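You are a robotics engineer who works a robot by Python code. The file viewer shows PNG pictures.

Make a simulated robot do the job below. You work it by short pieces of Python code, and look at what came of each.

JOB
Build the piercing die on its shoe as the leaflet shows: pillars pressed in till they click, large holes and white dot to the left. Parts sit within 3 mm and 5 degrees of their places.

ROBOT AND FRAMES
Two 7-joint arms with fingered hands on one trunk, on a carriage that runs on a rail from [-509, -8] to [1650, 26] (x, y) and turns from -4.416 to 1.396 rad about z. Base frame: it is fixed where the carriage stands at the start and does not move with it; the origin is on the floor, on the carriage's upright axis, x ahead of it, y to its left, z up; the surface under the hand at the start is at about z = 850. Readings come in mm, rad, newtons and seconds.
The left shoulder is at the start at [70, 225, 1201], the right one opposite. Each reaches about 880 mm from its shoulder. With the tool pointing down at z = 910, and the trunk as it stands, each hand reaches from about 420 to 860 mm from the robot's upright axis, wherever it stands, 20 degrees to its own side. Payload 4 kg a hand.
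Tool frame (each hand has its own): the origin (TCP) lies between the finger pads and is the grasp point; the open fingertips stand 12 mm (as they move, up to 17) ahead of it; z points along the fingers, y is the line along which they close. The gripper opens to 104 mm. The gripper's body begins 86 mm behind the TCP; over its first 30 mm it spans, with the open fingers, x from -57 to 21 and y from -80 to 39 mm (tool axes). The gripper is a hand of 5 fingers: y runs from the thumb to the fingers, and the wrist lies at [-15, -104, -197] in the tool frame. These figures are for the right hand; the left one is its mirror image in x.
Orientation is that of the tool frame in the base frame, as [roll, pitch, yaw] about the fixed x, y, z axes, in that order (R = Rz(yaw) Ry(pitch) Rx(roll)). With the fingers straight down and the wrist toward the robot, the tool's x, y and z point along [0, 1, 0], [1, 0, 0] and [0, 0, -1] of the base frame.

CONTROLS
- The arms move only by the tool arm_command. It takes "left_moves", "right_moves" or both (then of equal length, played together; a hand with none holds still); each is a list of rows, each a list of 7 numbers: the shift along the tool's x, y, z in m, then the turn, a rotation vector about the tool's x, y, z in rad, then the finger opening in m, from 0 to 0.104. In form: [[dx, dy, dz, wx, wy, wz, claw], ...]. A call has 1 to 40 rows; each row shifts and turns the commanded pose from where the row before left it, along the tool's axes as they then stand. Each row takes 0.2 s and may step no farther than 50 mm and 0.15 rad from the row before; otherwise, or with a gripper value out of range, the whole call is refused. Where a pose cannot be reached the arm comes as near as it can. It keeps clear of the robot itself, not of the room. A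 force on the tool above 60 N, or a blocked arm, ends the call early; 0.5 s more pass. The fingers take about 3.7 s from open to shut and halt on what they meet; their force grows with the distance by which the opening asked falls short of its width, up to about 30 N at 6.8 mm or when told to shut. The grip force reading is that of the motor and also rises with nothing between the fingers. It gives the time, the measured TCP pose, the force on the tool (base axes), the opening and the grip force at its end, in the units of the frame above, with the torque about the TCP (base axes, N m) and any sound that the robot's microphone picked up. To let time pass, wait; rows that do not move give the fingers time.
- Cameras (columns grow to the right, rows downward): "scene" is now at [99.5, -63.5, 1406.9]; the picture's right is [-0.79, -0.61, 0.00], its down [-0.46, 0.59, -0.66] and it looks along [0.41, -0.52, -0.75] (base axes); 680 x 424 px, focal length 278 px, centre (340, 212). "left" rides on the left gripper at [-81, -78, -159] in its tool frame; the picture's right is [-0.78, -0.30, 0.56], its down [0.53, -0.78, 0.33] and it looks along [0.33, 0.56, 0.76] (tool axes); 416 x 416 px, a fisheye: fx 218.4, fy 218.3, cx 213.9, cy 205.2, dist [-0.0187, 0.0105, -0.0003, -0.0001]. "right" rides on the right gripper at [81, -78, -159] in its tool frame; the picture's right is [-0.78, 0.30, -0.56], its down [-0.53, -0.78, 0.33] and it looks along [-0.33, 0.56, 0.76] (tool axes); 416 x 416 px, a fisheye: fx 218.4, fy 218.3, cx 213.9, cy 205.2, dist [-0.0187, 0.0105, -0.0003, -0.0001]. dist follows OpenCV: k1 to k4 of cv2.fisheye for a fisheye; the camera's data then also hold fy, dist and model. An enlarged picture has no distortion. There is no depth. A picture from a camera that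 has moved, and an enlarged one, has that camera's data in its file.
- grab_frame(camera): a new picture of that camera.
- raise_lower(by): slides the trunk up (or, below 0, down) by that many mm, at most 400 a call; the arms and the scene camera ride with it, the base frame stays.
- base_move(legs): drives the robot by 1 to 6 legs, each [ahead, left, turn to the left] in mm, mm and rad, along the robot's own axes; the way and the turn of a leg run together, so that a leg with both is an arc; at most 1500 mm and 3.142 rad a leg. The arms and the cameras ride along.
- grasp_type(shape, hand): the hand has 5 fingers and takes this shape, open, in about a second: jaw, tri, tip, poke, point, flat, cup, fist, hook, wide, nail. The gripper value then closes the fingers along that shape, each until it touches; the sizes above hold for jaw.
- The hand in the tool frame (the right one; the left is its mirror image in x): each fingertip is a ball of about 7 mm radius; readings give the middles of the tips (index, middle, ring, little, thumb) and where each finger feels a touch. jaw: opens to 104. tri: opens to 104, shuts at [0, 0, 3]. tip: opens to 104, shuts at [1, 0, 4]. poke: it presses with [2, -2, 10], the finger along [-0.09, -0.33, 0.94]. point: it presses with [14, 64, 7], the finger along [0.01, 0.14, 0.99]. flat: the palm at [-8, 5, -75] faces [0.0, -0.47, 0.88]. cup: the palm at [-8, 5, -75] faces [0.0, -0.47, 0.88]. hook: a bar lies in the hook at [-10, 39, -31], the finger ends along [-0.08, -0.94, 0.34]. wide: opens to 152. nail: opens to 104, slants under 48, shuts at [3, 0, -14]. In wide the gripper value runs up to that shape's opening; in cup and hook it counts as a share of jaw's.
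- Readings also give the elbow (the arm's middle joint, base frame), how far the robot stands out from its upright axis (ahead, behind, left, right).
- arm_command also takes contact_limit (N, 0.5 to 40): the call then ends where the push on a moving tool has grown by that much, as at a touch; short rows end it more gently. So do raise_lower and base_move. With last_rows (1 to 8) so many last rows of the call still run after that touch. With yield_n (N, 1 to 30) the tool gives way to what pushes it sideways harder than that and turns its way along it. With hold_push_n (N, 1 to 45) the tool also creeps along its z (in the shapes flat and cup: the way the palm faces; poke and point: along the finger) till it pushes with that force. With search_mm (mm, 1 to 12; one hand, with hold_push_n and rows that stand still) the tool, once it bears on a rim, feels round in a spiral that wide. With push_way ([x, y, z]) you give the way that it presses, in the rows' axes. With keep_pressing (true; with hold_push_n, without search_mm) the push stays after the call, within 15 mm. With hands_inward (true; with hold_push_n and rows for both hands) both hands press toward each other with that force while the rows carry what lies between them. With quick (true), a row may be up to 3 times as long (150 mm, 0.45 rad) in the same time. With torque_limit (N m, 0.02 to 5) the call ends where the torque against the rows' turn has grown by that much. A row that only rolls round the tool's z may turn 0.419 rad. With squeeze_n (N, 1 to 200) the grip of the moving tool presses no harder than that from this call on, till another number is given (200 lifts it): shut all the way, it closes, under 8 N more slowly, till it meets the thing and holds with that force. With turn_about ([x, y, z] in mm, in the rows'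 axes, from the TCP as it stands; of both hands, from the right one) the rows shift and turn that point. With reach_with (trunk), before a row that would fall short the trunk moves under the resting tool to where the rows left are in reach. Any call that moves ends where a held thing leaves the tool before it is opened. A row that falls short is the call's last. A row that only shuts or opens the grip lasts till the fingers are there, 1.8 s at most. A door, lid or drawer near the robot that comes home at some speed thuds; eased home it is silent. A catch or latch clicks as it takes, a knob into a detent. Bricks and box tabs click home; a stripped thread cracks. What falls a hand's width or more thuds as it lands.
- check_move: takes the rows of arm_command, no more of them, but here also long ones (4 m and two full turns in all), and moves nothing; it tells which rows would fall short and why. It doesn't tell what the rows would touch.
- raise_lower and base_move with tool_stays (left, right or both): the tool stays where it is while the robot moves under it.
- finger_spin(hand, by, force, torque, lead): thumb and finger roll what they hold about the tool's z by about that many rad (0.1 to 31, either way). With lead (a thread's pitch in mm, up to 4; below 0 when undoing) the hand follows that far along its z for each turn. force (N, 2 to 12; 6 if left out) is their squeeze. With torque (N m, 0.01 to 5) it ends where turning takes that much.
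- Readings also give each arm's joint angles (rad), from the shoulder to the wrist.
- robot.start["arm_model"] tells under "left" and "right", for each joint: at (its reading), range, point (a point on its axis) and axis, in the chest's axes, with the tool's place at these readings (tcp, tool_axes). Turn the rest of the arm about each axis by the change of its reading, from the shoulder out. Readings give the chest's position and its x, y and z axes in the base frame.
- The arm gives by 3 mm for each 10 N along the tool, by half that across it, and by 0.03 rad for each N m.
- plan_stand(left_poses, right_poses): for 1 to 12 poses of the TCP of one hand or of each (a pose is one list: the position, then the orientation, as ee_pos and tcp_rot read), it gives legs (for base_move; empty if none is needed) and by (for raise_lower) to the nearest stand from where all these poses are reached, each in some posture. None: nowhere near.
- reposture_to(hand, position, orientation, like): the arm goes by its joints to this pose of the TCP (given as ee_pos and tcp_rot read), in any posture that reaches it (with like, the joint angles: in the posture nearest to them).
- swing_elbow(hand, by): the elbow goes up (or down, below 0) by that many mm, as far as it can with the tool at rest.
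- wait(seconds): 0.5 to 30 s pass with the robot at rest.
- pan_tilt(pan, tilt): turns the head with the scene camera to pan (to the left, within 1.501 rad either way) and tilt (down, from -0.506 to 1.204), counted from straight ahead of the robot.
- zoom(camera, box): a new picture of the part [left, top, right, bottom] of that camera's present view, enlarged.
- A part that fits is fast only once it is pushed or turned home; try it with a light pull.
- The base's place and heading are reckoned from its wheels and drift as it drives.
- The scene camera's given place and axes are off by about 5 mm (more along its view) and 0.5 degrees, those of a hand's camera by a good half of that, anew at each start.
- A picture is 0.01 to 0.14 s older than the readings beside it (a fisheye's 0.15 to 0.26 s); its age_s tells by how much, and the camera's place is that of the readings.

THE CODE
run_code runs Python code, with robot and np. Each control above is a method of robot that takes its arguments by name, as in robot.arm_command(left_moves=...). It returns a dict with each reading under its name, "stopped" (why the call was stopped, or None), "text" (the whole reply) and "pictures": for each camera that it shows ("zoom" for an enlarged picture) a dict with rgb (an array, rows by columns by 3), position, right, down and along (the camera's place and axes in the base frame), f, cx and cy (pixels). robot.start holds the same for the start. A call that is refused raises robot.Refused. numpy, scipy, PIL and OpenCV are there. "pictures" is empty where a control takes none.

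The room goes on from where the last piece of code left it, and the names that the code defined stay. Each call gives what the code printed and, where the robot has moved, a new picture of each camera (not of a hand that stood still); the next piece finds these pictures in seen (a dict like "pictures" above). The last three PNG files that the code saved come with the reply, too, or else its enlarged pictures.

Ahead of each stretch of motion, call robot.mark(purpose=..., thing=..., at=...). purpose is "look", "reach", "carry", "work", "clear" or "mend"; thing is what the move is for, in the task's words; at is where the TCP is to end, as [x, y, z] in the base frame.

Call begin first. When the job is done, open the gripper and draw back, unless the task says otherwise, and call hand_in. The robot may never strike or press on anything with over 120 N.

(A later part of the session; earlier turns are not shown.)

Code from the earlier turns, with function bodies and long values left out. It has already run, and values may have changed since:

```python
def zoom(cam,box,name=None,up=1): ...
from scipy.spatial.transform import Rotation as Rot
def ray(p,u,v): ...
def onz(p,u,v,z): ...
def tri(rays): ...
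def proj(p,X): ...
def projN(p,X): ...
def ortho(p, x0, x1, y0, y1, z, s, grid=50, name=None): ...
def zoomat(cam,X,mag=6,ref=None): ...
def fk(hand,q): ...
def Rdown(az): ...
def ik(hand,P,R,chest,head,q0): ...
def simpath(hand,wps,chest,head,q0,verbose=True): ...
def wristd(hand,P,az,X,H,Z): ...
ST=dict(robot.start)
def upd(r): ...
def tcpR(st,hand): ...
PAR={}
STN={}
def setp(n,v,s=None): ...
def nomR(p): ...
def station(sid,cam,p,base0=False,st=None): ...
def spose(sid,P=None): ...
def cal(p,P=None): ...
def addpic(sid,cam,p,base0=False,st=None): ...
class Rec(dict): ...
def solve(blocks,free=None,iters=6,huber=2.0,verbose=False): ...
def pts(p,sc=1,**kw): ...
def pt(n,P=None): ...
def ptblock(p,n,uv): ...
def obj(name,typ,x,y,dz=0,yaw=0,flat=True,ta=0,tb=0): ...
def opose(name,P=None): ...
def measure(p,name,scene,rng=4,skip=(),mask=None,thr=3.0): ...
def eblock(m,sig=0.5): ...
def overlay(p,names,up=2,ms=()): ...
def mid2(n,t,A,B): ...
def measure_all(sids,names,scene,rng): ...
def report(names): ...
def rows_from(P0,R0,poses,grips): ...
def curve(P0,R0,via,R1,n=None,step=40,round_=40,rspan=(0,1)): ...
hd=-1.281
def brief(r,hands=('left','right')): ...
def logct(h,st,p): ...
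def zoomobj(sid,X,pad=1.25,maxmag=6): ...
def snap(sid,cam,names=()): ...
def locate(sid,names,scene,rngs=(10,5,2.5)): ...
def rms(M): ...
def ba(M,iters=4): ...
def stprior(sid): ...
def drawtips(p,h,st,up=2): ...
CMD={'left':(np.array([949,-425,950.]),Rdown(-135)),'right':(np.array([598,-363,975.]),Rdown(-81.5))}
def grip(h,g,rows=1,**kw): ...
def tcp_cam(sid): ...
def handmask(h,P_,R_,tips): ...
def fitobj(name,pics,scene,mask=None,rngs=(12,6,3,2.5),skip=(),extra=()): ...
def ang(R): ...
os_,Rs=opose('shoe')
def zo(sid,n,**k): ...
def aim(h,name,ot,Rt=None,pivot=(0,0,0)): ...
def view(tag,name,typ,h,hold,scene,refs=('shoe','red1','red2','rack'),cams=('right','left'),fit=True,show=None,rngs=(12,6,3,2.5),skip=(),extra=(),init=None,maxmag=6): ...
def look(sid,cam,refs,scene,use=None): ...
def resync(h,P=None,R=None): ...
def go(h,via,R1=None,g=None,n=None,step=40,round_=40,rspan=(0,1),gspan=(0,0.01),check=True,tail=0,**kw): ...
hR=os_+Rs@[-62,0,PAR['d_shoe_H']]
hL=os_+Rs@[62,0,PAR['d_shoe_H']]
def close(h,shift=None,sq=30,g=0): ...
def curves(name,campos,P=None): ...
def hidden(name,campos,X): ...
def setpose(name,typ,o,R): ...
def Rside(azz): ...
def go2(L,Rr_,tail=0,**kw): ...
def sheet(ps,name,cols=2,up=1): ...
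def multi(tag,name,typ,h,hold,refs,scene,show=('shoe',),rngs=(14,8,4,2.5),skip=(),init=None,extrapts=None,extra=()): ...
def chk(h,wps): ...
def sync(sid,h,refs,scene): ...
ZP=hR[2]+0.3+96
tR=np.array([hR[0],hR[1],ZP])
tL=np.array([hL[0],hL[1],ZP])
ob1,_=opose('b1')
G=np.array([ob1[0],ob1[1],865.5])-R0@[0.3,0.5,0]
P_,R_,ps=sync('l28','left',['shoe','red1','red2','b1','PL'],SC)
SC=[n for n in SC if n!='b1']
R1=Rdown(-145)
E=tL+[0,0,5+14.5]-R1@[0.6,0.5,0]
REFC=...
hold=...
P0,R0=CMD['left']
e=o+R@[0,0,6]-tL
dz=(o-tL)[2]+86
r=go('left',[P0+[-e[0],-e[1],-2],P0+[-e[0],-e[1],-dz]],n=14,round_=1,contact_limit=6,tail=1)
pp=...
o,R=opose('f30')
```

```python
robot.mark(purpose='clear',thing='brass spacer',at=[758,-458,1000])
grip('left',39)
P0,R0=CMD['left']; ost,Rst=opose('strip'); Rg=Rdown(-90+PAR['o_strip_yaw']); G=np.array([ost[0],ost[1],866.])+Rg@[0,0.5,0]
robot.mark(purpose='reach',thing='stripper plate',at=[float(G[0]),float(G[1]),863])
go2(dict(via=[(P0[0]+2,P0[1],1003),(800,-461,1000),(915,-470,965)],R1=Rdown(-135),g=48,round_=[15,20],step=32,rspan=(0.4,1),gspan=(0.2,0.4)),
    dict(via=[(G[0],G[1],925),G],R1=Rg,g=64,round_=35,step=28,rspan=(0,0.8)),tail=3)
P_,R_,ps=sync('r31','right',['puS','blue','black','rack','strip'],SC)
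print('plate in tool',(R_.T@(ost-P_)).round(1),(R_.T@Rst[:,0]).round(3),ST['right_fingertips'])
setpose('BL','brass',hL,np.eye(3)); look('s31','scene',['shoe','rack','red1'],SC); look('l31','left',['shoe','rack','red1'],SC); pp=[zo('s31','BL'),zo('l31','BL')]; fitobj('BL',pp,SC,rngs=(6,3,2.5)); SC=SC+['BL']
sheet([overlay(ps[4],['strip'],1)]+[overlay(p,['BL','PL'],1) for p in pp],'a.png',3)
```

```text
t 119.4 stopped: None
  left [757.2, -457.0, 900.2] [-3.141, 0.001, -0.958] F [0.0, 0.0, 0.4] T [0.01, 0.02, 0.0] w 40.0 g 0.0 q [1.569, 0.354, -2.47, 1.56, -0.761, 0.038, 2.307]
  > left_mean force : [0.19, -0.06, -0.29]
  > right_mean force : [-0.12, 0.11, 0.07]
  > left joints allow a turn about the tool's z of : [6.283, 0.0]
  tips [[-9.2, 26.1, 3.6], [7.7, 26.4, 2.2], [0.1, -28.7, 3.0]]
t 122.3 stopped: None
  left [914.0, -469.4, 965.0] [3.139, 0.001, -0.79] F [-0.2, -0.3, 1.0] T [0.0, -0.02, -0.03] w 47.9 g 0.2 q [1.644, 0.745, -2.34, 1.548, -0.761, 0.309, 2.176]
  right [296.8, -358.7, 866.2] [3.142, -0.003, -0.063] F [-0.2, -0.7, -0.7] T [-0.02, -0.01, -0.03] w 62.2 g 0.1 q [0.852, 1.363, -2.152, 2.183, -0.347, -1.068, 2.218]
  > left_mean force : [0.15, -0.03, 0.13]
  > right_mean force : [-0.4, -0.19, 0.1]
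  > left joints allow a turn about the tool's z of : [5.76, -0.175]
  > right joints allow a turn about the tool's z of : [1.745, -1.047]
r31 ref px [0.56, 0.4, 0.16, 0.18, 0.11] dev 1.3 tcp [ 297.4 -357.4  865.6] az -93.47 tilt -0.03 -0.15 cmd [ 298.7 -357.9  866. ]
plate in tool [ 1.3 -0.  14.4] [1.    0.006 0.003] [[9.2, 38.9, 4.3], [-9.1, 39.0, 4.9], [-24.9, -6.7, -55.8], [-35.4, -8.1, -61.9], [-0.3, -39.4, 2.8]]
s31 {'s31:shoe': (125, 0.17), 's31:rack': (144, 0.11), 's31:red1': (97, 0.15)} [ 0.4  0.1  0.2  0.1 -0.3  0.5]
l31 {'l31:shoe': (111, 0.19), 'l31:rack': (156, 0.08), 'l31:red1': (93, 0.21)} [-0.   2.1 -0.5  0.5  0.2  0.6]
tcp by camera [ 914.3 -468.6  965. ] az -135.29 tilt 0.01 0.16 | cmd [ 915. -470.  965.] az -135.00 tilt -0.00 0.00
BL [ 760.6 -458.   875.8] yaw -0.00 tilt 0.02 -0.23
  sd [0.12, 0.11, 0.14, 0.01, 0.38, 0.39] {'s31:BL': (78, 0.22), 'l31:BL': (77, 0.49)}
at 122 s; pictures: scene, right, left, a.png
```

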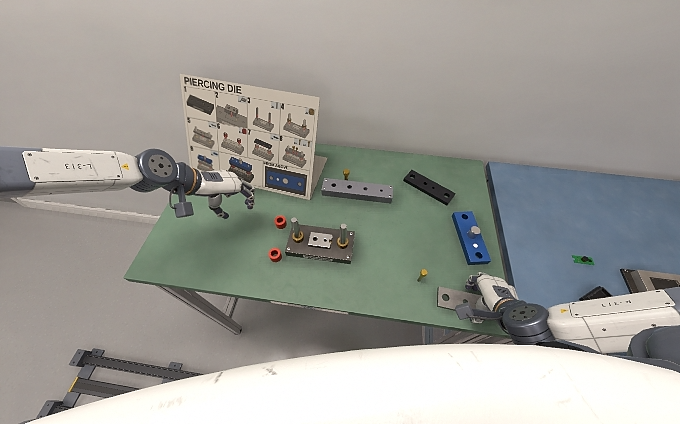

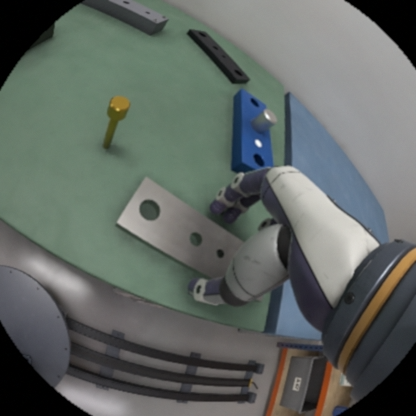

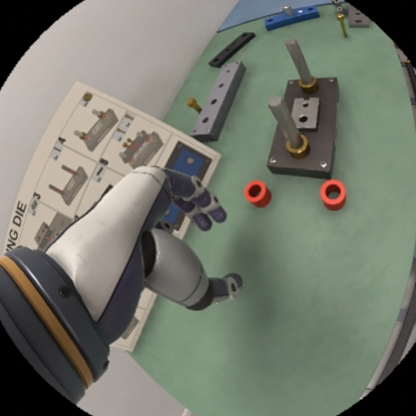

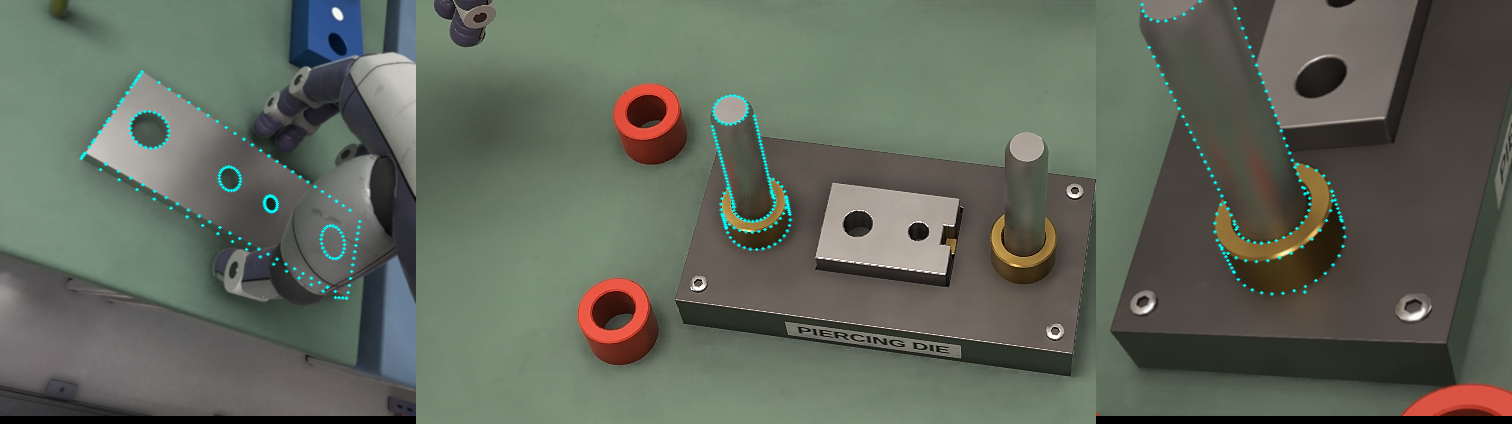

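```python
P0,R0=CMD['right']
r=go('right',[P0+R0@[1.3,0,3.8]],g=58,n=2,contact_limit=3)
r=close('right',None,28); SC=[n for n in SC if n!='strip']
assert sum(t is not None for t in r['right_touch'])==3
robot.mark(purpose='carry',thing='stripper plate',at=[float(os_[0]),float(os_[1]),905])
P0,R0=CMD['right']
r=go('right',[P0+[0,0,14]],n=3,tail=3)
hold=(np.array([0,0,11.5]),np.diag([1.,-1,-1]))
hold,pp=multi('32','f32','strip','right',hold,{'right':['puS','black','rack']},SC,show=[],rngs=(14,8,4,2.5))
```

```text
t 123.3 stopped: None
  right [300.0, -358.8, 861.4] [3.137, -0.001, -0.063] F [-0.1, -1.3, 1.2] T [-0.04, 0.0, 0.0] w 57.7 g 0.1 q [0.845, 1.346, -2.15, 2.171, -0.347, -1.077, 2.227]
  > right_touch : [None, [-12.0, 36.0, 11.9], None, None, [4.2, -41.2, 12.2]]
  > right joints allow a turn about the tool's z of : [1.92, -1.047]
t 124.6 stopped: None
  right [300.5, -358.3, 861.3] [-3.14, -0.003, -0.062] F [0.6, 0.4, 1.1] T [-0.01, 0.0, 0.04] w 40.5 g 27.6 q [0.845, 1.346, -2.15, 2.173, -0.346, -1.073, 2.225]
  > left_mean force : [0.2, -0.02, 0.07]
  > right_mean force : [0.05, -0.23, 2.02]
  > right_touch : [[9.3, 25.0, 4.7], [-8.5, 23.6, 4.1], None, None, [-0.7, -26.2, 3.1]]
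  > right joints allow a turn about the tool's z of : [1.92, -1.047]
  tips [[9.4, 27.8, 4.3], [-9.0, 28.8, 3.9], [0.3, -30.1, 3.0]]
t 126.0 stopped: None
  right [297.7, -359.6, 876.3] [-3.14, -0.003, -0.062] F [-0.2, -0.6, -5.7] T [-0.02, -0.02, -0.02] w 38.6 g 28.2 q [0.86, 1.388, -2.138, 2.217, -0.328, -1.07, 2.187]
  > left_mean force : [0.06, -0.14, 0.09]
  > right_mean force : [-0.07, 0.42, -5.7]
  > right_touch : [[9.5, 25.3, 3.9], [-8.3, 24.3, 4.0], None, None, [-0.5, -25.7, 2.4]]
  > right joints allow a turn about the tool's z of : [1.745, -1.047]
r32 ref px [0.53, 0.14, 0.19] dev 1.2
tcp [ 299.  -358.6  875.9] cmd [ 300.  -358.   876.2]
f32 [ 297.6 -358.5  864.9] yaw -3.88 tilt -0.01 -0.59
  sd [0.13, 0.23, 0.34, 0.22, 0.55, 0.44] {'r32:f32': (123, 0.1)}
in hand [-1.5  0.  11. ] [-0.008 -0.    -1.   ]
at 126 s; pictures: scene, right, a.png
```

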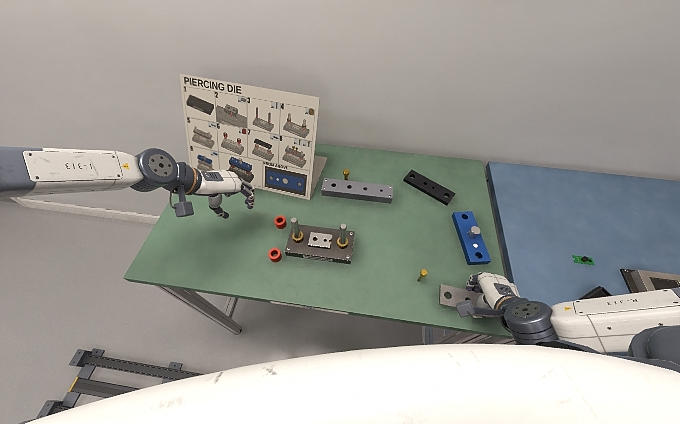

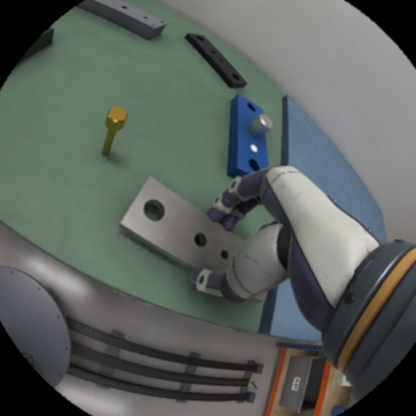

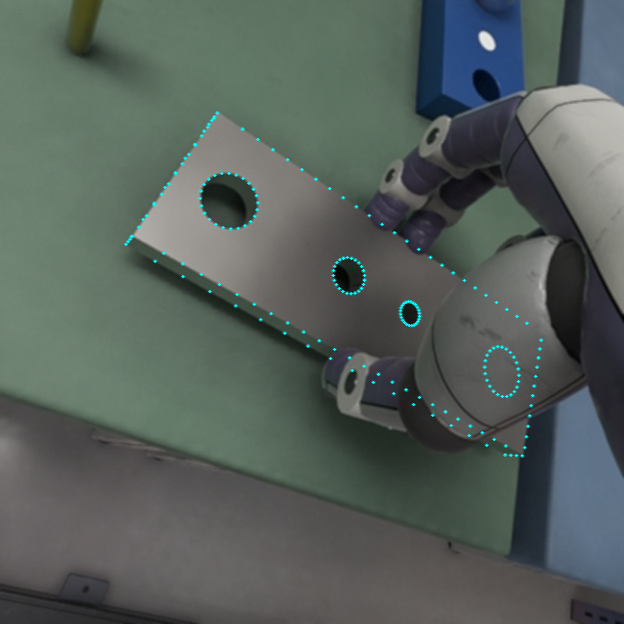

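```python
print(ST['right_fingertips'])
P_,R_=tcp_cam('r32')
a_=zoomobj('r32',[P_+R_@[x,y,4] for x in (-18,18) for y in (-38,38)],1.0)
look('s32','scene',['shoe','rack','blue'],SC); b_=zoomobj('s32',[P_+R_@[x,y,4] for x in (-18,18) for y in (-38,38)],1.0)
sheet([drawtips(a_,'right',ST,2),drawtips(b_,'right',ST,2)[:,250:1100]],'a.png')
```

```text
[[9.4, 27.8, 4.3], [-9.0, 28.8, 3.9], [-24.9, -4.0, -66.1], [-36.3, -5.5, -70.2], [0.3, -30.1, 3.0]]
s32 {'s32:shoe': (126, 0.16), 's32:rack': (144, 0.1), 's32:blue': (193, 0.15)} [ 0.2  0.2 -0.  -0.2 -0.2  0.8]
at 126 s; pictures: a.png
```

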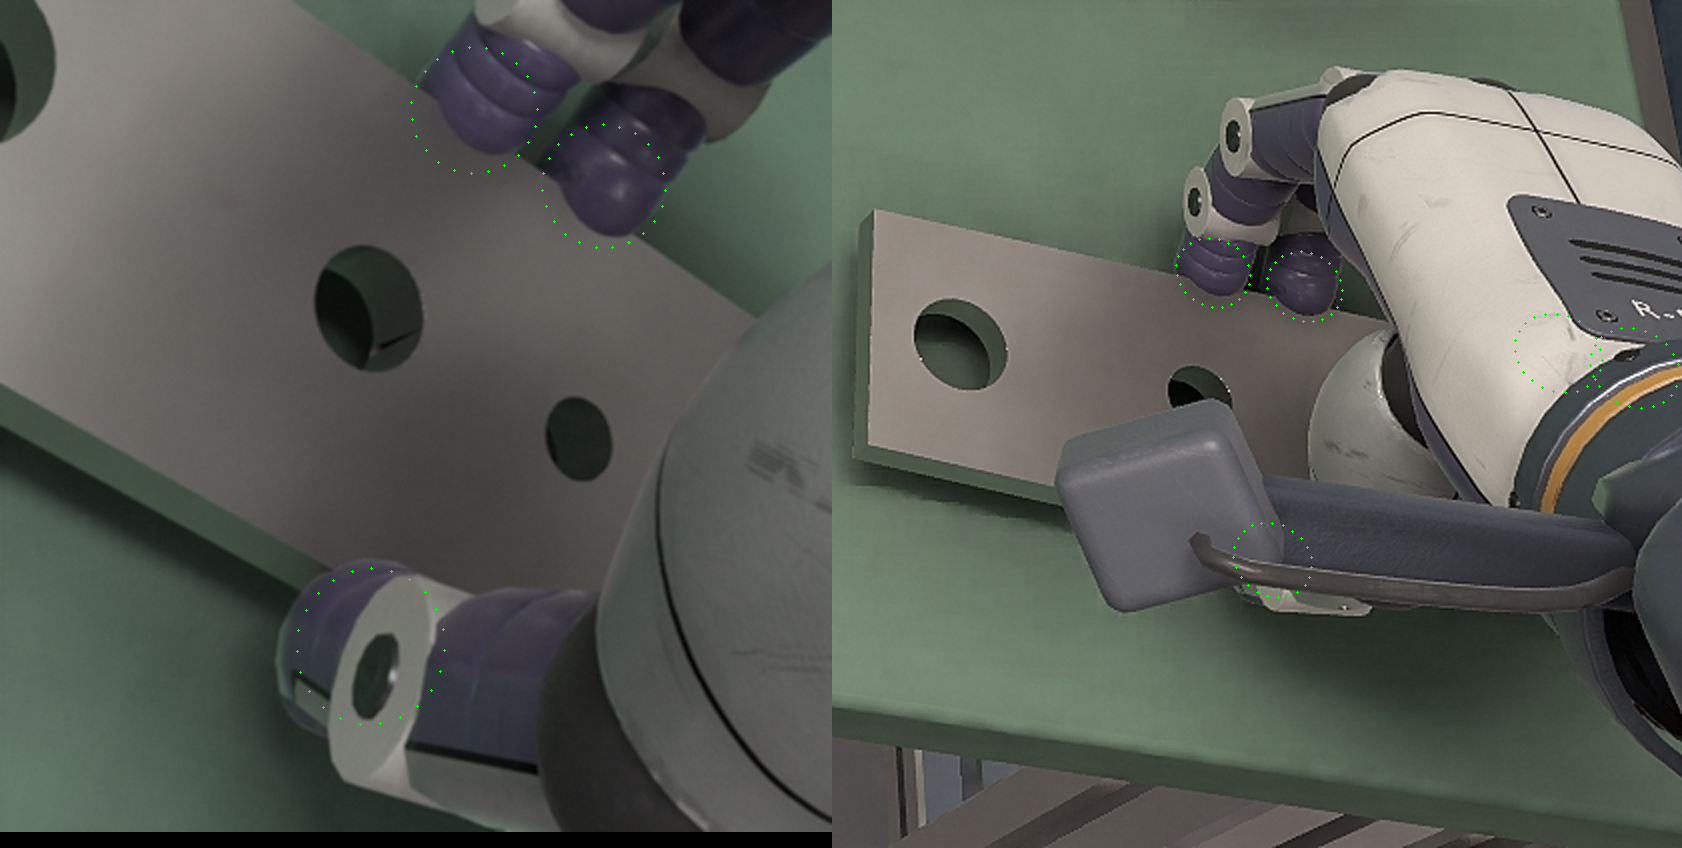

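```python
r=upd(robot.wait(seconds=1.0)); brief(r,['right']); print(r['right_fingertips'])
hold,pp=multi('33','f33','strip','right',hold,{'right':['puS','black','rack'],'scene':['shoe','rack','blue']},SC,show=[],rngs=(6,4,2.5))
P_,R_=tcp_cam('r32')
a2=zoomobj('r32',[P_+R_@[x,y,4] for x in (-18,18) for y in (-38,38)],1.0); STN['r32']['pics'].pop()
sheet([a_,a2,np.clip(128+3*(a2['rgb'].astype(int)-a_['rgb']),0,255).astype(np.uint8)],'b.png',3,1.3)
```

```text
t 127.0 stopped: None
  right [297.7, -359.6, 876.2] [-3.14, -0.003, -0.062] F [0.3, -0.1, -5.5] T [-0.02, -0.01, -0.02] w 38.6 g 27.7 q [0.86, 1.386, -2.138, 2.215, -0.328, -1.072, 2.187]
  > left_mean force : [0.06, 0.14, -0.04]
  > right_mean force : [-0.14, 0.01, -5.6]
  > right_touch : [[8.0, 24.6, 3.9], [-8.7, 23.8, 3.2], None, None, [0.3, -26.8, 3.0]]
[[9.4, 27.8, 4.3], [-9.0, 28.8, 3.9], [-24.9, -4.0, -66.1], [-36.3, -5.5, -70.2], [0.3, -30.1, 3.0]]
r33 ref px [0.55, 0.14, 0.19] dev 1.2
s33 ref px [0.16, 0.11, 0.15] dev 0.8
tcp [ 299.1 -358.6  875.7] cmd [ 300.  -358.   876.2]
f33 [ 297.7 -358.6  864.7] yaw -3.89 tilt -0.09 -0.43
  sd [0.11, 0.19, 0.31, 0.13, 0.39, 0.25] {'r33:f33': (122, 0.14), 's33:f33': (72, 0.16)}
in hand [-1.5  0.1 11.1] [-0.005 -0.002 -1.   ]
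at 127 s; pictures: scene, a.png, b.png
```

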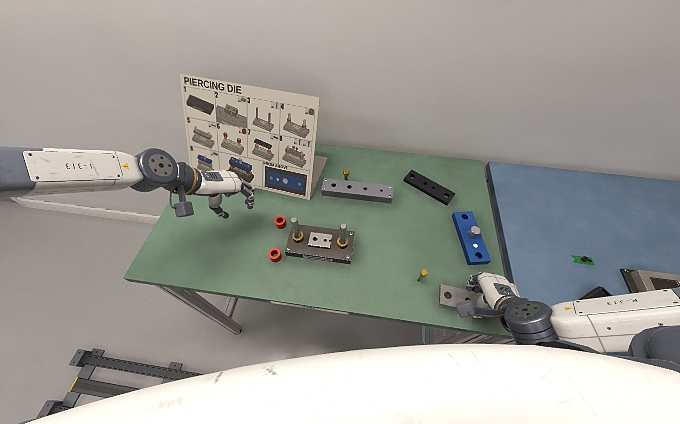

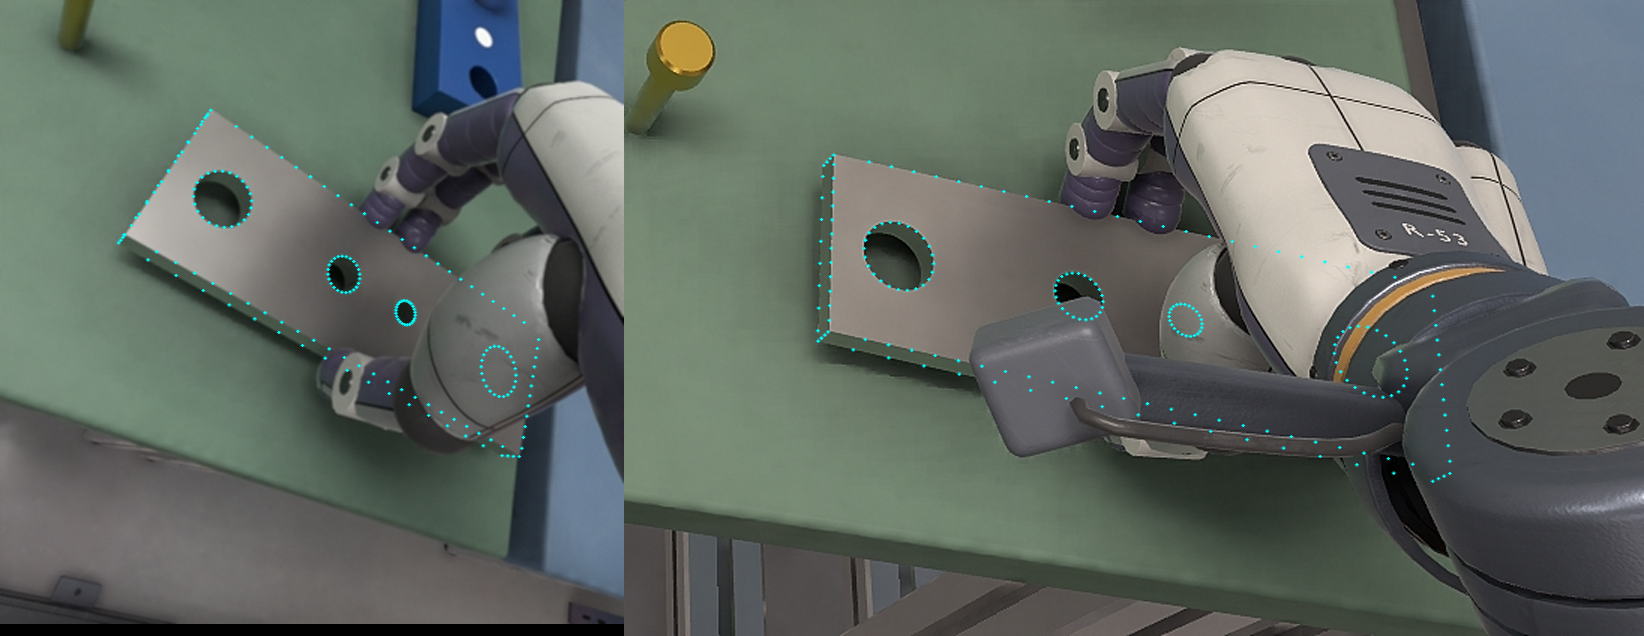

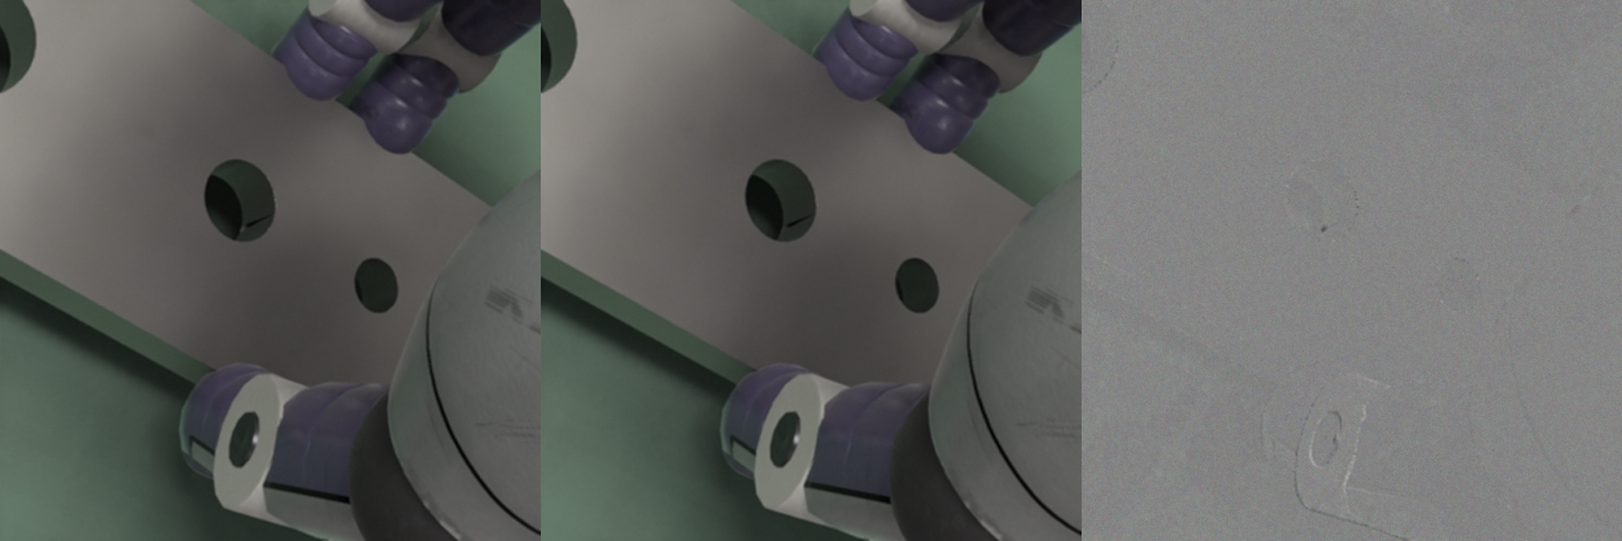

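```python
tC=(tL+tR)/2
Pa,Ra=aim('right','f33',tC+[0,0,6],Rs); P0,R0=CMD['right']; print(Pa.round(1),ang(Ra))
r=go('right',[(302,-385,925),(345,-452,965),(505,-459,1002),(Pa[0],Pa[1],1000),Pa],Ra,step=26,round_=[30,50,40,5],tail=3)
REFD={'right':['red1','red2','rack','shoe'],'left':['red1','red2','rack','shoe'],'scene':['red1','red2','shoe','puS']}
hold,pp=multi('34','f34','strip','right',hold,REFD,SC,show=['PL','PR'],rngs=(10,6,4,2.5))
o,R=opose('f34'); print('L',(o+R@[62,0,0]-tL).round(1),'R',(o+R@[-62,0,0]-tR).round(1))
```

```text
[ 701.  -458.2  989.7] az -89.06 tilt 0.06 0.43
t 132.7 stopped: None
  right [702.2, -459.7, 989.5] [3.14, 0.003, 0.023] F [0.1, -0.5, -5.9] T [0.03, -0.01, 0.02] w 38.5 g 27.9 q [1.182, 0.304, -1.707, 1.857, 0.525, -1.653, 1.888]
  > left_mean force : [-0.15, -0.18, -0.25]
  > right_mean force : [0.05, -0.64, -5.51]
  > right_touch : [[8.9, 23.6, 4.2], [-8.8, 24.8, 4.7], None, None, [-0.3, -25.0, 3.1]]
  > right joints allow a turn about the tool's z of : [1.396, -1.396]
r34 ref px [0.45, 0.23, 0.16, 0.4] dev 0.5
l34 ref px [0.21, 0.22, 0.06, 0.19] dev 0.8
s34 ref px [0.19, 0.23, 0.2, 0.34] dev 0.7
tcp [ 702.  -458.2  988.9] cmd [ 701.  -458.2  989.7]
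f34 [ 700.8 -458.1  978. ] yaw 1.26 tilt 0.13 -0.48
  sd [0.06, 0.07, 0.07, 0.06, 0.23, 0.06] {'r34:f34': (120, 0.2), 'l34:f34': (161, 0.09), 's34:f34': (72, 0.33)}
in hand [-1.2 -0.1 10.9] [-0.012  0.002 -1.   ]
L [2.2 1.3 6.3] R [2.2 0.4 5.3]
at 133 s; pictures: scene, right, a.png
```

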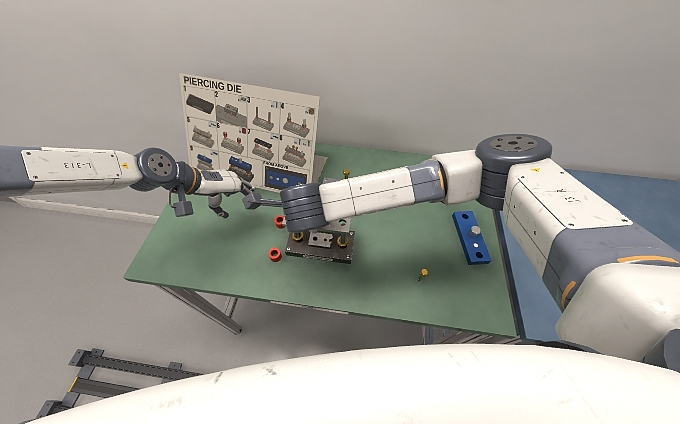

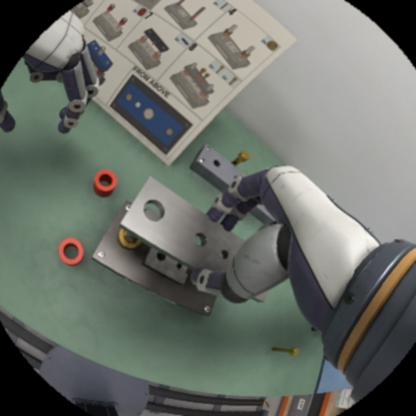

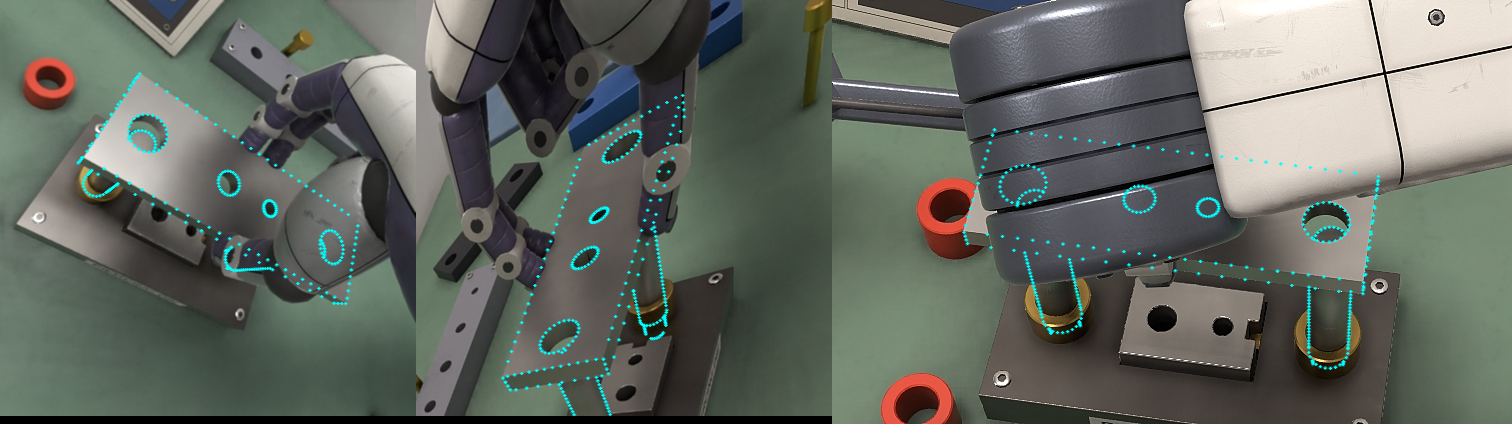

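```python
Pa,Ra=aim('right','f34',tC+[0,0,2],Rs)
r=go('right',[Pa],Ra,n=2,tail=3)
hold,pp=multi('35','f35','strip','right',hold,REFD,SC,show=['PL','PR'],rngs=(6,4,2.5))
o,R=opose('f35'); eL,eR=o+R@[62,0,0]-tL,o+R@[-62,0,0]-tR; e=(eL+eR)/2; print('L',eL.round(1),'R',eR.round(1))
if max(np.linalg.norm(eL[:2]),np.linalg.norm(eR[:2]))<1.5:
    P0,R0=CMD['right']; zS=hR[2]+17.7; dz=o[2]-zS+2.5
    r=go('right',[P0+[-e[0]*0.7,-e[1]*0.7,-2],P0+[-e[0]*0.7,-e[1]*0.7,-dz]],n=16,round_=1,contact_limit=7,tail=1)
    hold_,pp=multi('36','f36','strip','right',hold,REFD,SC,show=['PL','PR'],rngs=(10,6,4,2.5))
    o,R=opose('f36'); print('above spacers',(o[2]-zS).round(1))
```

```text
t 133.8 stopped: None
  right [699.2, -459.3, 984.3] [3.14, 0.012, 0.014] F [0.1, -0.9, -5.7] T [0.02, -0.01, 0.02] w 38.5 g 28.4 q [1.175, 0.302, -1.712, 1.847, 0.52, -1.655, 1.89]
  > left_mean force : [-0.01, 0.0, -0.03]
  > right_mean force : [-0.28, -0.24, -5.51]
  > right_touch : [[8.8, 23.9, 4.0], [-9.1, 24.9, 4.3], None, None, [0.5, -24.7, 3.7]]
  > right joints allow a turn about the tool's z of : [1.396, -1.396]
r35 ref px [0.28, 0.23, 0.19, 0.4] dev 1.3
l35 ref px [0.23, 0.23, 0.05, 0.18] dev 0.9
s35 ref px [0.19, 0.24, 0.2, 0.38] dev 0.6
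tcp [ 699.8 -459.3  984.7] cmd [ 698.8 -459.1  985.9]
f35 [ 698.4 -459.3  973.8] yaw 0.79 tilt 0.02 -0.06
  sd [0.06, 0.07, 0.07, 0.06, 0.23, 0.07] {'r35:f35': (122, 0.16), 'l35:f35': (160, 0.11), 's35:f35': (71, 0.32)}
in hand [-1.3 -0.  10.9] [-0.013  0.001 -1.   ]
L [-0.2 -0.4  1.7] R [-0.2 -0.2  1.6]
t 137.9 stopped: None
  right [698.7, -459.8, 905.5] [3.14, 0.012, 0.014] F [-0.3, 1.3, -0.6] T [0.05, 0.03, -0.02] w 38.4 g 28.0 q [1.061, 0.265, -1.799, 1.677, 0.4, -1.511, 1.929]
  > right_touch : [[8.7, 23.6, 4.8], [-9.1, 25.0, 4.0], None, None, [0.2, -24.6, 3.0]]
  > right joints allow a turn about the tool's z of : [1.571, -1.571]
r36 ref px [0.22, 0.3, 0.23, 0.34] dev 1.8
l36 ref px [0.17, 0.23, 0.06, 0.19] dev 2.2
s36 ref px [0.2, 0.28, 0.26, 0.41] dev 0.7
tcp [ 700.  -458.9  904.8] cmd [ 699.  -458.9  903.1]
f36 [ 698.5 -459.   894.1] yaw 0.84 tilt 0.36 0.01
  sd [0.08, 0.1, 0.12, 0.07, 0.33, 0.12] {'r36:f36': (107, 0.21), 'l36:f36': (130, 0.13), 's36:f36': (44, 0.43)}
in hand [-1.4  0.  10.8] [-0.012  0.009 -1.   ]
above spacers 0.5
at 138 s; pictures: scene, right, a.png
```

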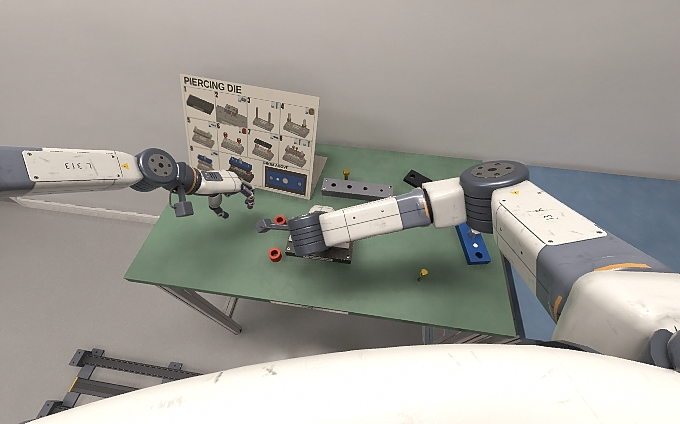

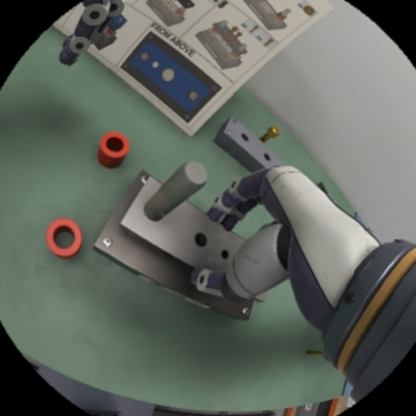

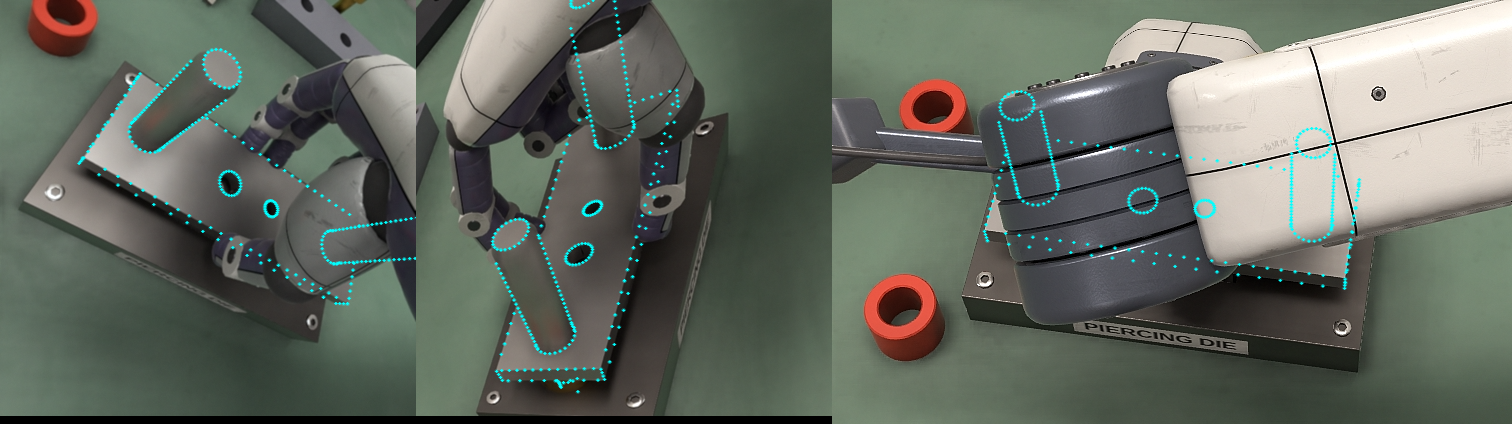

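```python
setpose('ST','strip',np.array([tC[0],tC[1],zS+0.3]),Rs); SC=SC+['ST']
robot.mark(purpose='clear',thing='stripper plate',at=[699,-459,1000])
grip('right',60)
or1,_=opose('red1'); or2,_=opose('red2')
for az in (-92,-100):
    P0,R0=CMD['left']; c_=curve(P0,R0,[(or1[0]+120,or1[1],935),(or1[0]+120,or1[1],872)],Rdown(az),step=25,rspan=(0,0.7))
    print(az,len(c_),robot.check_move(left_moves=rows_from(P0,R0,c_,[48]*len(c_)))['text'].split('\n')[0])
simpath('left',[('a',(880,-450,950),-120),('b',(850,-430,940),-105),('c',(or1[0],or1[1],935),-92),('d',(or1[0],or1[1],872),-92),('e',(or1[0],or1[1],1000),-100),('f',(637,-460,1005),-110),('g',(637,-460,925),-110)],np.array(ST['chest position']),hd,ST['left_joint angles']);
```

```text
t 139.7 stopped: None
  right [698.7, -459.8, 905.8] [3.14, 0.012, 0.014] F [-0.3, -0.1, -0.3] T [-0.02, -0.05, 0.02] w 61.2 g 0.0 q [1.059, 0.267, -1.798, 1.679, 0.398, -1.511, 1.927]
  > left_mean force : [-0.05, 0.16, -0.02]
  > right_mean force : [-0.06, -0.03, -0.94]
  > right joints allow a turn about the tool's z of : [1.571, -1.571]
  tips [[8.7, 36.8, 3.7], [-9.7, 36.7, 4.0], [-0.2, -37.5, 3.7]]
-92 11 every row is in reach
-100 9 every row is in reach
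a          err   0.0 margin 0.55 q [ 1.39  0.86 -2.01  1.75  1.06 -0.41  0.38] elbow [1105. -146. 1315.]
b          err   0.0 margin 0.61 q [ 1.05  0.88 -1.64  1.9   0.59 -0.74  0.84] elbow [1100. -116. 1247.]
c          err   0.0 margin 0.49 q [ 0.86  0.81 -1.5   2.02  0.33 -1.05  1.15] elbow [1081. -110. 1202.]
d          err   0.0 margin 0.65 q [ 0.71  0.75 -1.47  1.87  0.22 -0.94  1.14] elbow [1062.  -99. 1168.]
e          err   0.0 margin 0.38 q [ 0.89  0.87 -1.36  2.14  0.55 -1.08  0.9 ] elbow [1094. -101. 1221.]
f          err   0.0 margin 0.43 q [ 0.99  0.35 -1.44  1.88  0.53 -1.22  0.9 ] elbow [ 976. -229. 1187.]
g          err   0.0 margin 0.70 q [ 0.83  0.33 -1.46  1.73  0.39 -1.08  0.86] elbow [ 961. -203. 1145.]
at 140 s; pictures: scene, right
```

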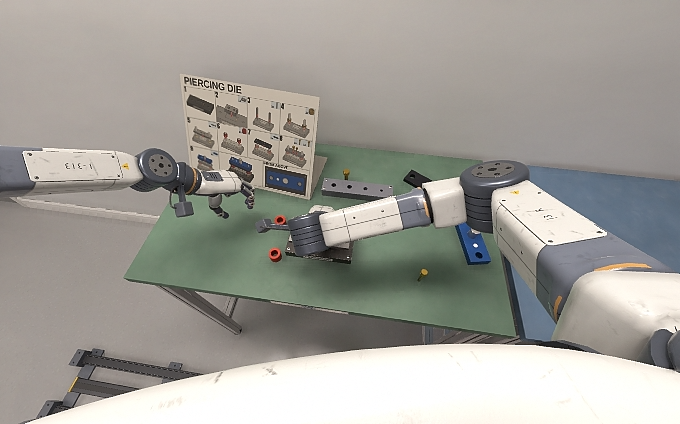

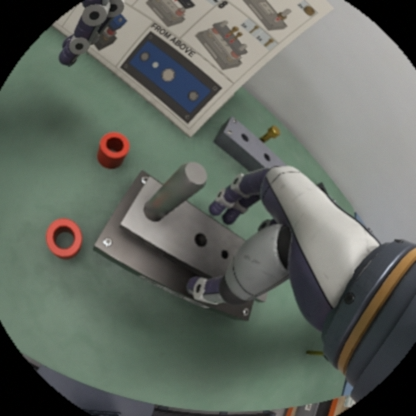

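```python
obk,Rbk=opose('black'); Rk=Rdown(-90+PAR['o_black_yaw']); Gk=np.array([obk[0],obk[1],900.])+Rk@[0,0.5,0]
Rg=Rdown(-92); G=np.array([or1[0],or1[1],871.5])-Rg@[0.5,0,0]; P0,R0=CMD['right']
robot.mark(purpose='reach',thing='red spring',at=[float(v) for v in G])
go2(dict(via=[(865,-425,955),(G[0]+2,G[1],925),G],R1=Rg,g=47,round_=[20,20],step=22,rspan=(0,0.5),delay=6),
    dict(via=[(P0[0],P0[1],1004),(590,-550,1000),(Gk[0],Gk[1],930),Gk],R1=Rk,g=64,round_=[12,40,15],step=38,rspan=(0.25,0.95),gspan=(0.3,0.4)),tail=3)
P_,R_,ps=sync('l37','left',['shoe','rack','PL','red1','puS'],SC)
print('ring in tool',(R_.T@(or1-P_)).round(1))
look('s37','scene',['shoe','rack','blue'],SC); pp=[zo('s37','ST'),zo('l37','ST')]; fitobj('ST',pp,SC,rngs=(6,3,2.5))
sheet([drawtips(ps[3],'left',ST,1)]+[overlay(p,['ST','PL','PR'],1) for p in pp],'a.png',3)
```

```text
left hand would fall short: row 14, 16 (row 14: joint 5, 7 at its end (1 is at the shoulder); short by 16.0 mm and 0.07 rad; another posture of the arm reaches the last pose; with reach_with the robot looks for a place from which the rows are in reach)
left fingertips at the last pose, as now bent (base frame): [[803.0, -434.0, 868.0], [820.0, -436.0, 868.0], [839.0, -398.0, 928.0], [850.0, -396.0, 934.0], [814.0, -373.0, 869.0]]
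right fingertips at the last pose, as now bent (base frame): [[385.0, -755.0, 895.0], [370.0, -747.0, 895.0], [378.0, -701.0, 955.0], [369.0, -694.0, 962.0], [415.0, -686.0, 896.0]]
Traceback (most recent call last):
  File "code58", line 5, in <module>
    go2(dict(via=[(865,-425,955),(G[0]+2,G[1],925),G],R1=Rg,g=47,round_=[20,20],step=22,rspan=(0,0.5),delay=6),
    ~~~^^^^^^^^^^^^^^^^^^^^^^^^^^^^^^^^^^^^^^^^^^^^^^^^^^^^^^^^^^^^^^^^^^^^^^^^^^^^^^^^^^^^^^^^^^^^^^^^^^^^^^^^
  File "code31", line 12, in go2
    if 'would fall short' in t_: print(t_); raise RuntimeError('falls short')
                                            ^^^^^^^^^^^^^^^^^^^^^^^^^^^^^^^^^
RuntimeError: falls short
at 140 s; pictures: scene
```

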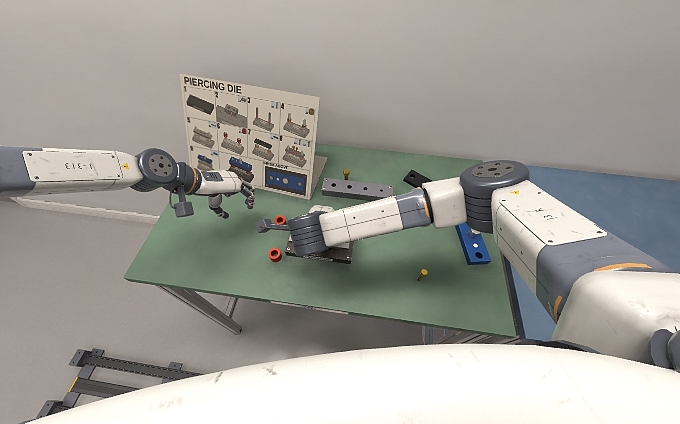

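```python
ch=np.array(ST['chest position']); Rc=Rot.from_euler('z',hd).as_matrix()
Eg=np.array([828,-400,950.]); ql,e_,_,m_=ik('left',Eg,Rg,ch,hd,np.array([1.0,0.85,-1.6,2.0,0.4,-1.0,1.15])); q0=np.array(ST['left_joint angles']); print(ql.round(2),e_,m_)
for s in np.linspace(0,1,9):
    p,R,_=fk('left',q0+(ql-q0)*s); p=Rc@p+ch; R=Rc@R
    box=np.array([p+R@[x,y,z] for x in (-24,20) for y in np.linspace(-45,70,8) for z in np.linspace(-100,11,8)])
    dmin=min(np.hypot(np.hypot(*(b[:2]-tL[:2])),max(0,b[2]-ZP)) for b in box)
    print(round(s,2),p.round(0),ang(R),'to pillar axis',round(dmin))
```

```text
[ 0.9   0.86 -1.52  2.06  0.38 -1.04  1.14] 0.0003258801083781455 0.4516158548397118
0.0 [ 916. -471.  965.] az -135.22 tilt -0.03 0.15 to pillar axis 99
0.12 [ 866. -487.  971.] az -131.96 tilt -7.14 7.26 to pillar axis 74
0.25 [ 834. -500.  980.] az -126.37 tilt -13.20 11.40 to pillar axis 59
0.38 [ 816. -507.  987.] az -119.13 tilt -17.59 12.58 to pillar axis 48
0.5 [ 810. -506.  988.] az -111.24 tilt -19.67 11.39 to pillar axis 39
0.62 [ 812. -496.  984.] az -103.89 tilt -18.94 8.74 to pillar axis 35
0.75 [ 818. -475.  974.] az -97.97 tilt -15.22 5.57 to pillar axis 35
0.88 [ 824. -443.  961.] az -93.96 tilt -8.71 2.56 to pillar axis 38
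1.0 [ 828. -400.  950.] az -92.00 tilt 0.00 0.00 to pillar axis 42
at 140 s; pictures: none, as the robot has not moved
```

```python
P0,R0=CMD['right']
robot.mark(purpose='reach',thing='punch holder',at=[float(Gk[0]),float(Gk[1]),863])
go('right',[(P0[0],P0[1],1004),(590,-550,1000),(Gk[0],Gk[1],930),Gk],Rk,g=64,round_=[12,40,15],step=38,rspan=(0.25,0.95),gspan=(0.3,0.4))
robot.mark(purpose='reach',thing='red spring',at=[float(v) for v in G])
Eg=np.array([862,-405,955.]); ql,e_,_,m_=ik('left',Eg,Rg,ch,hd,np.array([1.0,0.85,-1.6,2.0,0.4,-1.0,1.15]))
r=upd(robot.reposture_to(hand='left',position=[float(v) for v in Eg],orientation=[float(v) for v in Rot.from_matrix(Rg).as_euler('xyz')],like=[float(v) for v in ql])); brief(r,['left'])
assert not r['stopped']
CMD['left']=(Eg,Rg)
go('left',[(G[0],G[1],905),G],g=47,round_=15,step=22,tail=3)
P_,R_,ps=sync('l37','left',['shoe','rack','PL','red1','puS'],SC)
print('ring in tool',(R_.T@(or1-P_)).round(1))
look('s37','scene',['shoe','rack','blue'],SC); pp=[zo('s37','ST'),zo('l37','ST')]; fitobj('ST',pp,SC,rngs=(6,3,2.5))
sheet([drawtips(ps[3],'left',ST,1)]+[overlay(p,['ST','PL','PR'],1) for p in pp],'a.png',3)
```

```text
t 143.9 stopped: None
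  right [397.0, -719.5, 899.7] [-3.139, -0.001, -0.521] F [0.1, 0.2, 0.4] T [0.02, -0.01, -0.01] w 63.9 g 0.1 q [1.094, 0.717, -1.604, 1.185, 0.627, -1.073, 1.677]
  > right joints allow a turn about the tool's z of : [1.047, -0.873]
t 146.2 stopped: None
  left [861.7, -404.3, 955.2] [-3.14, 0.001, -0.033] F [-0.3, -0.2, -0.3] T [0.03, 0.0, 0.0] w 48.0 g 0.0 q [0.89, 0.932, -1.464, 2.032, 0.445, -0.963, 1.047]
t 148.1 stopped: None
  left [813.4, -403.9, 873.5] [-3.14, 0.001, -0.033] F [0.1, 0.4, -0.3] T [0.0, 0.0, -0.04] w 48.0 g 0.0 q [0.728, 0.749, -1.485, 1.862, 0.218, -0.939, 1.148]
  > left_mean force : [0.44, -0.1, -0.35]
  > right_mean force : [-0.21, 0.0, 0.5]
  > left joints allow a turn about the tool's z of : [0.698, -1.571]
l37 ref px [0.69, 0.17, 0.38, 0.47] dev 1.8 tcp [ 812.9 -404.   872. ] az -91.88 tilt -0.07 -0.09 cmd [ 813.2 -403.7  871.5]
ring in tool [ 0.8 -0.4 20.8]
s37 {'s37:shoe': (115, 0.19), 's37:rack': (144, 0.1), 's37:blue': (193, 0.16)} [ 0.2  0.1  0.3  0.  -0.3  0.8]
ST [ 698.6 -459.5  893.5] yaw 0.94 tilt -0.06 -0.03
  sd [0.05, 0.12, 0.16, 0.11, 0.25, 0.17] {'s37:ST': (176, 0.14), 'l37:ST': (163, 0.2)}
at 148 s; pictures: scene, right, left, a.png
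```

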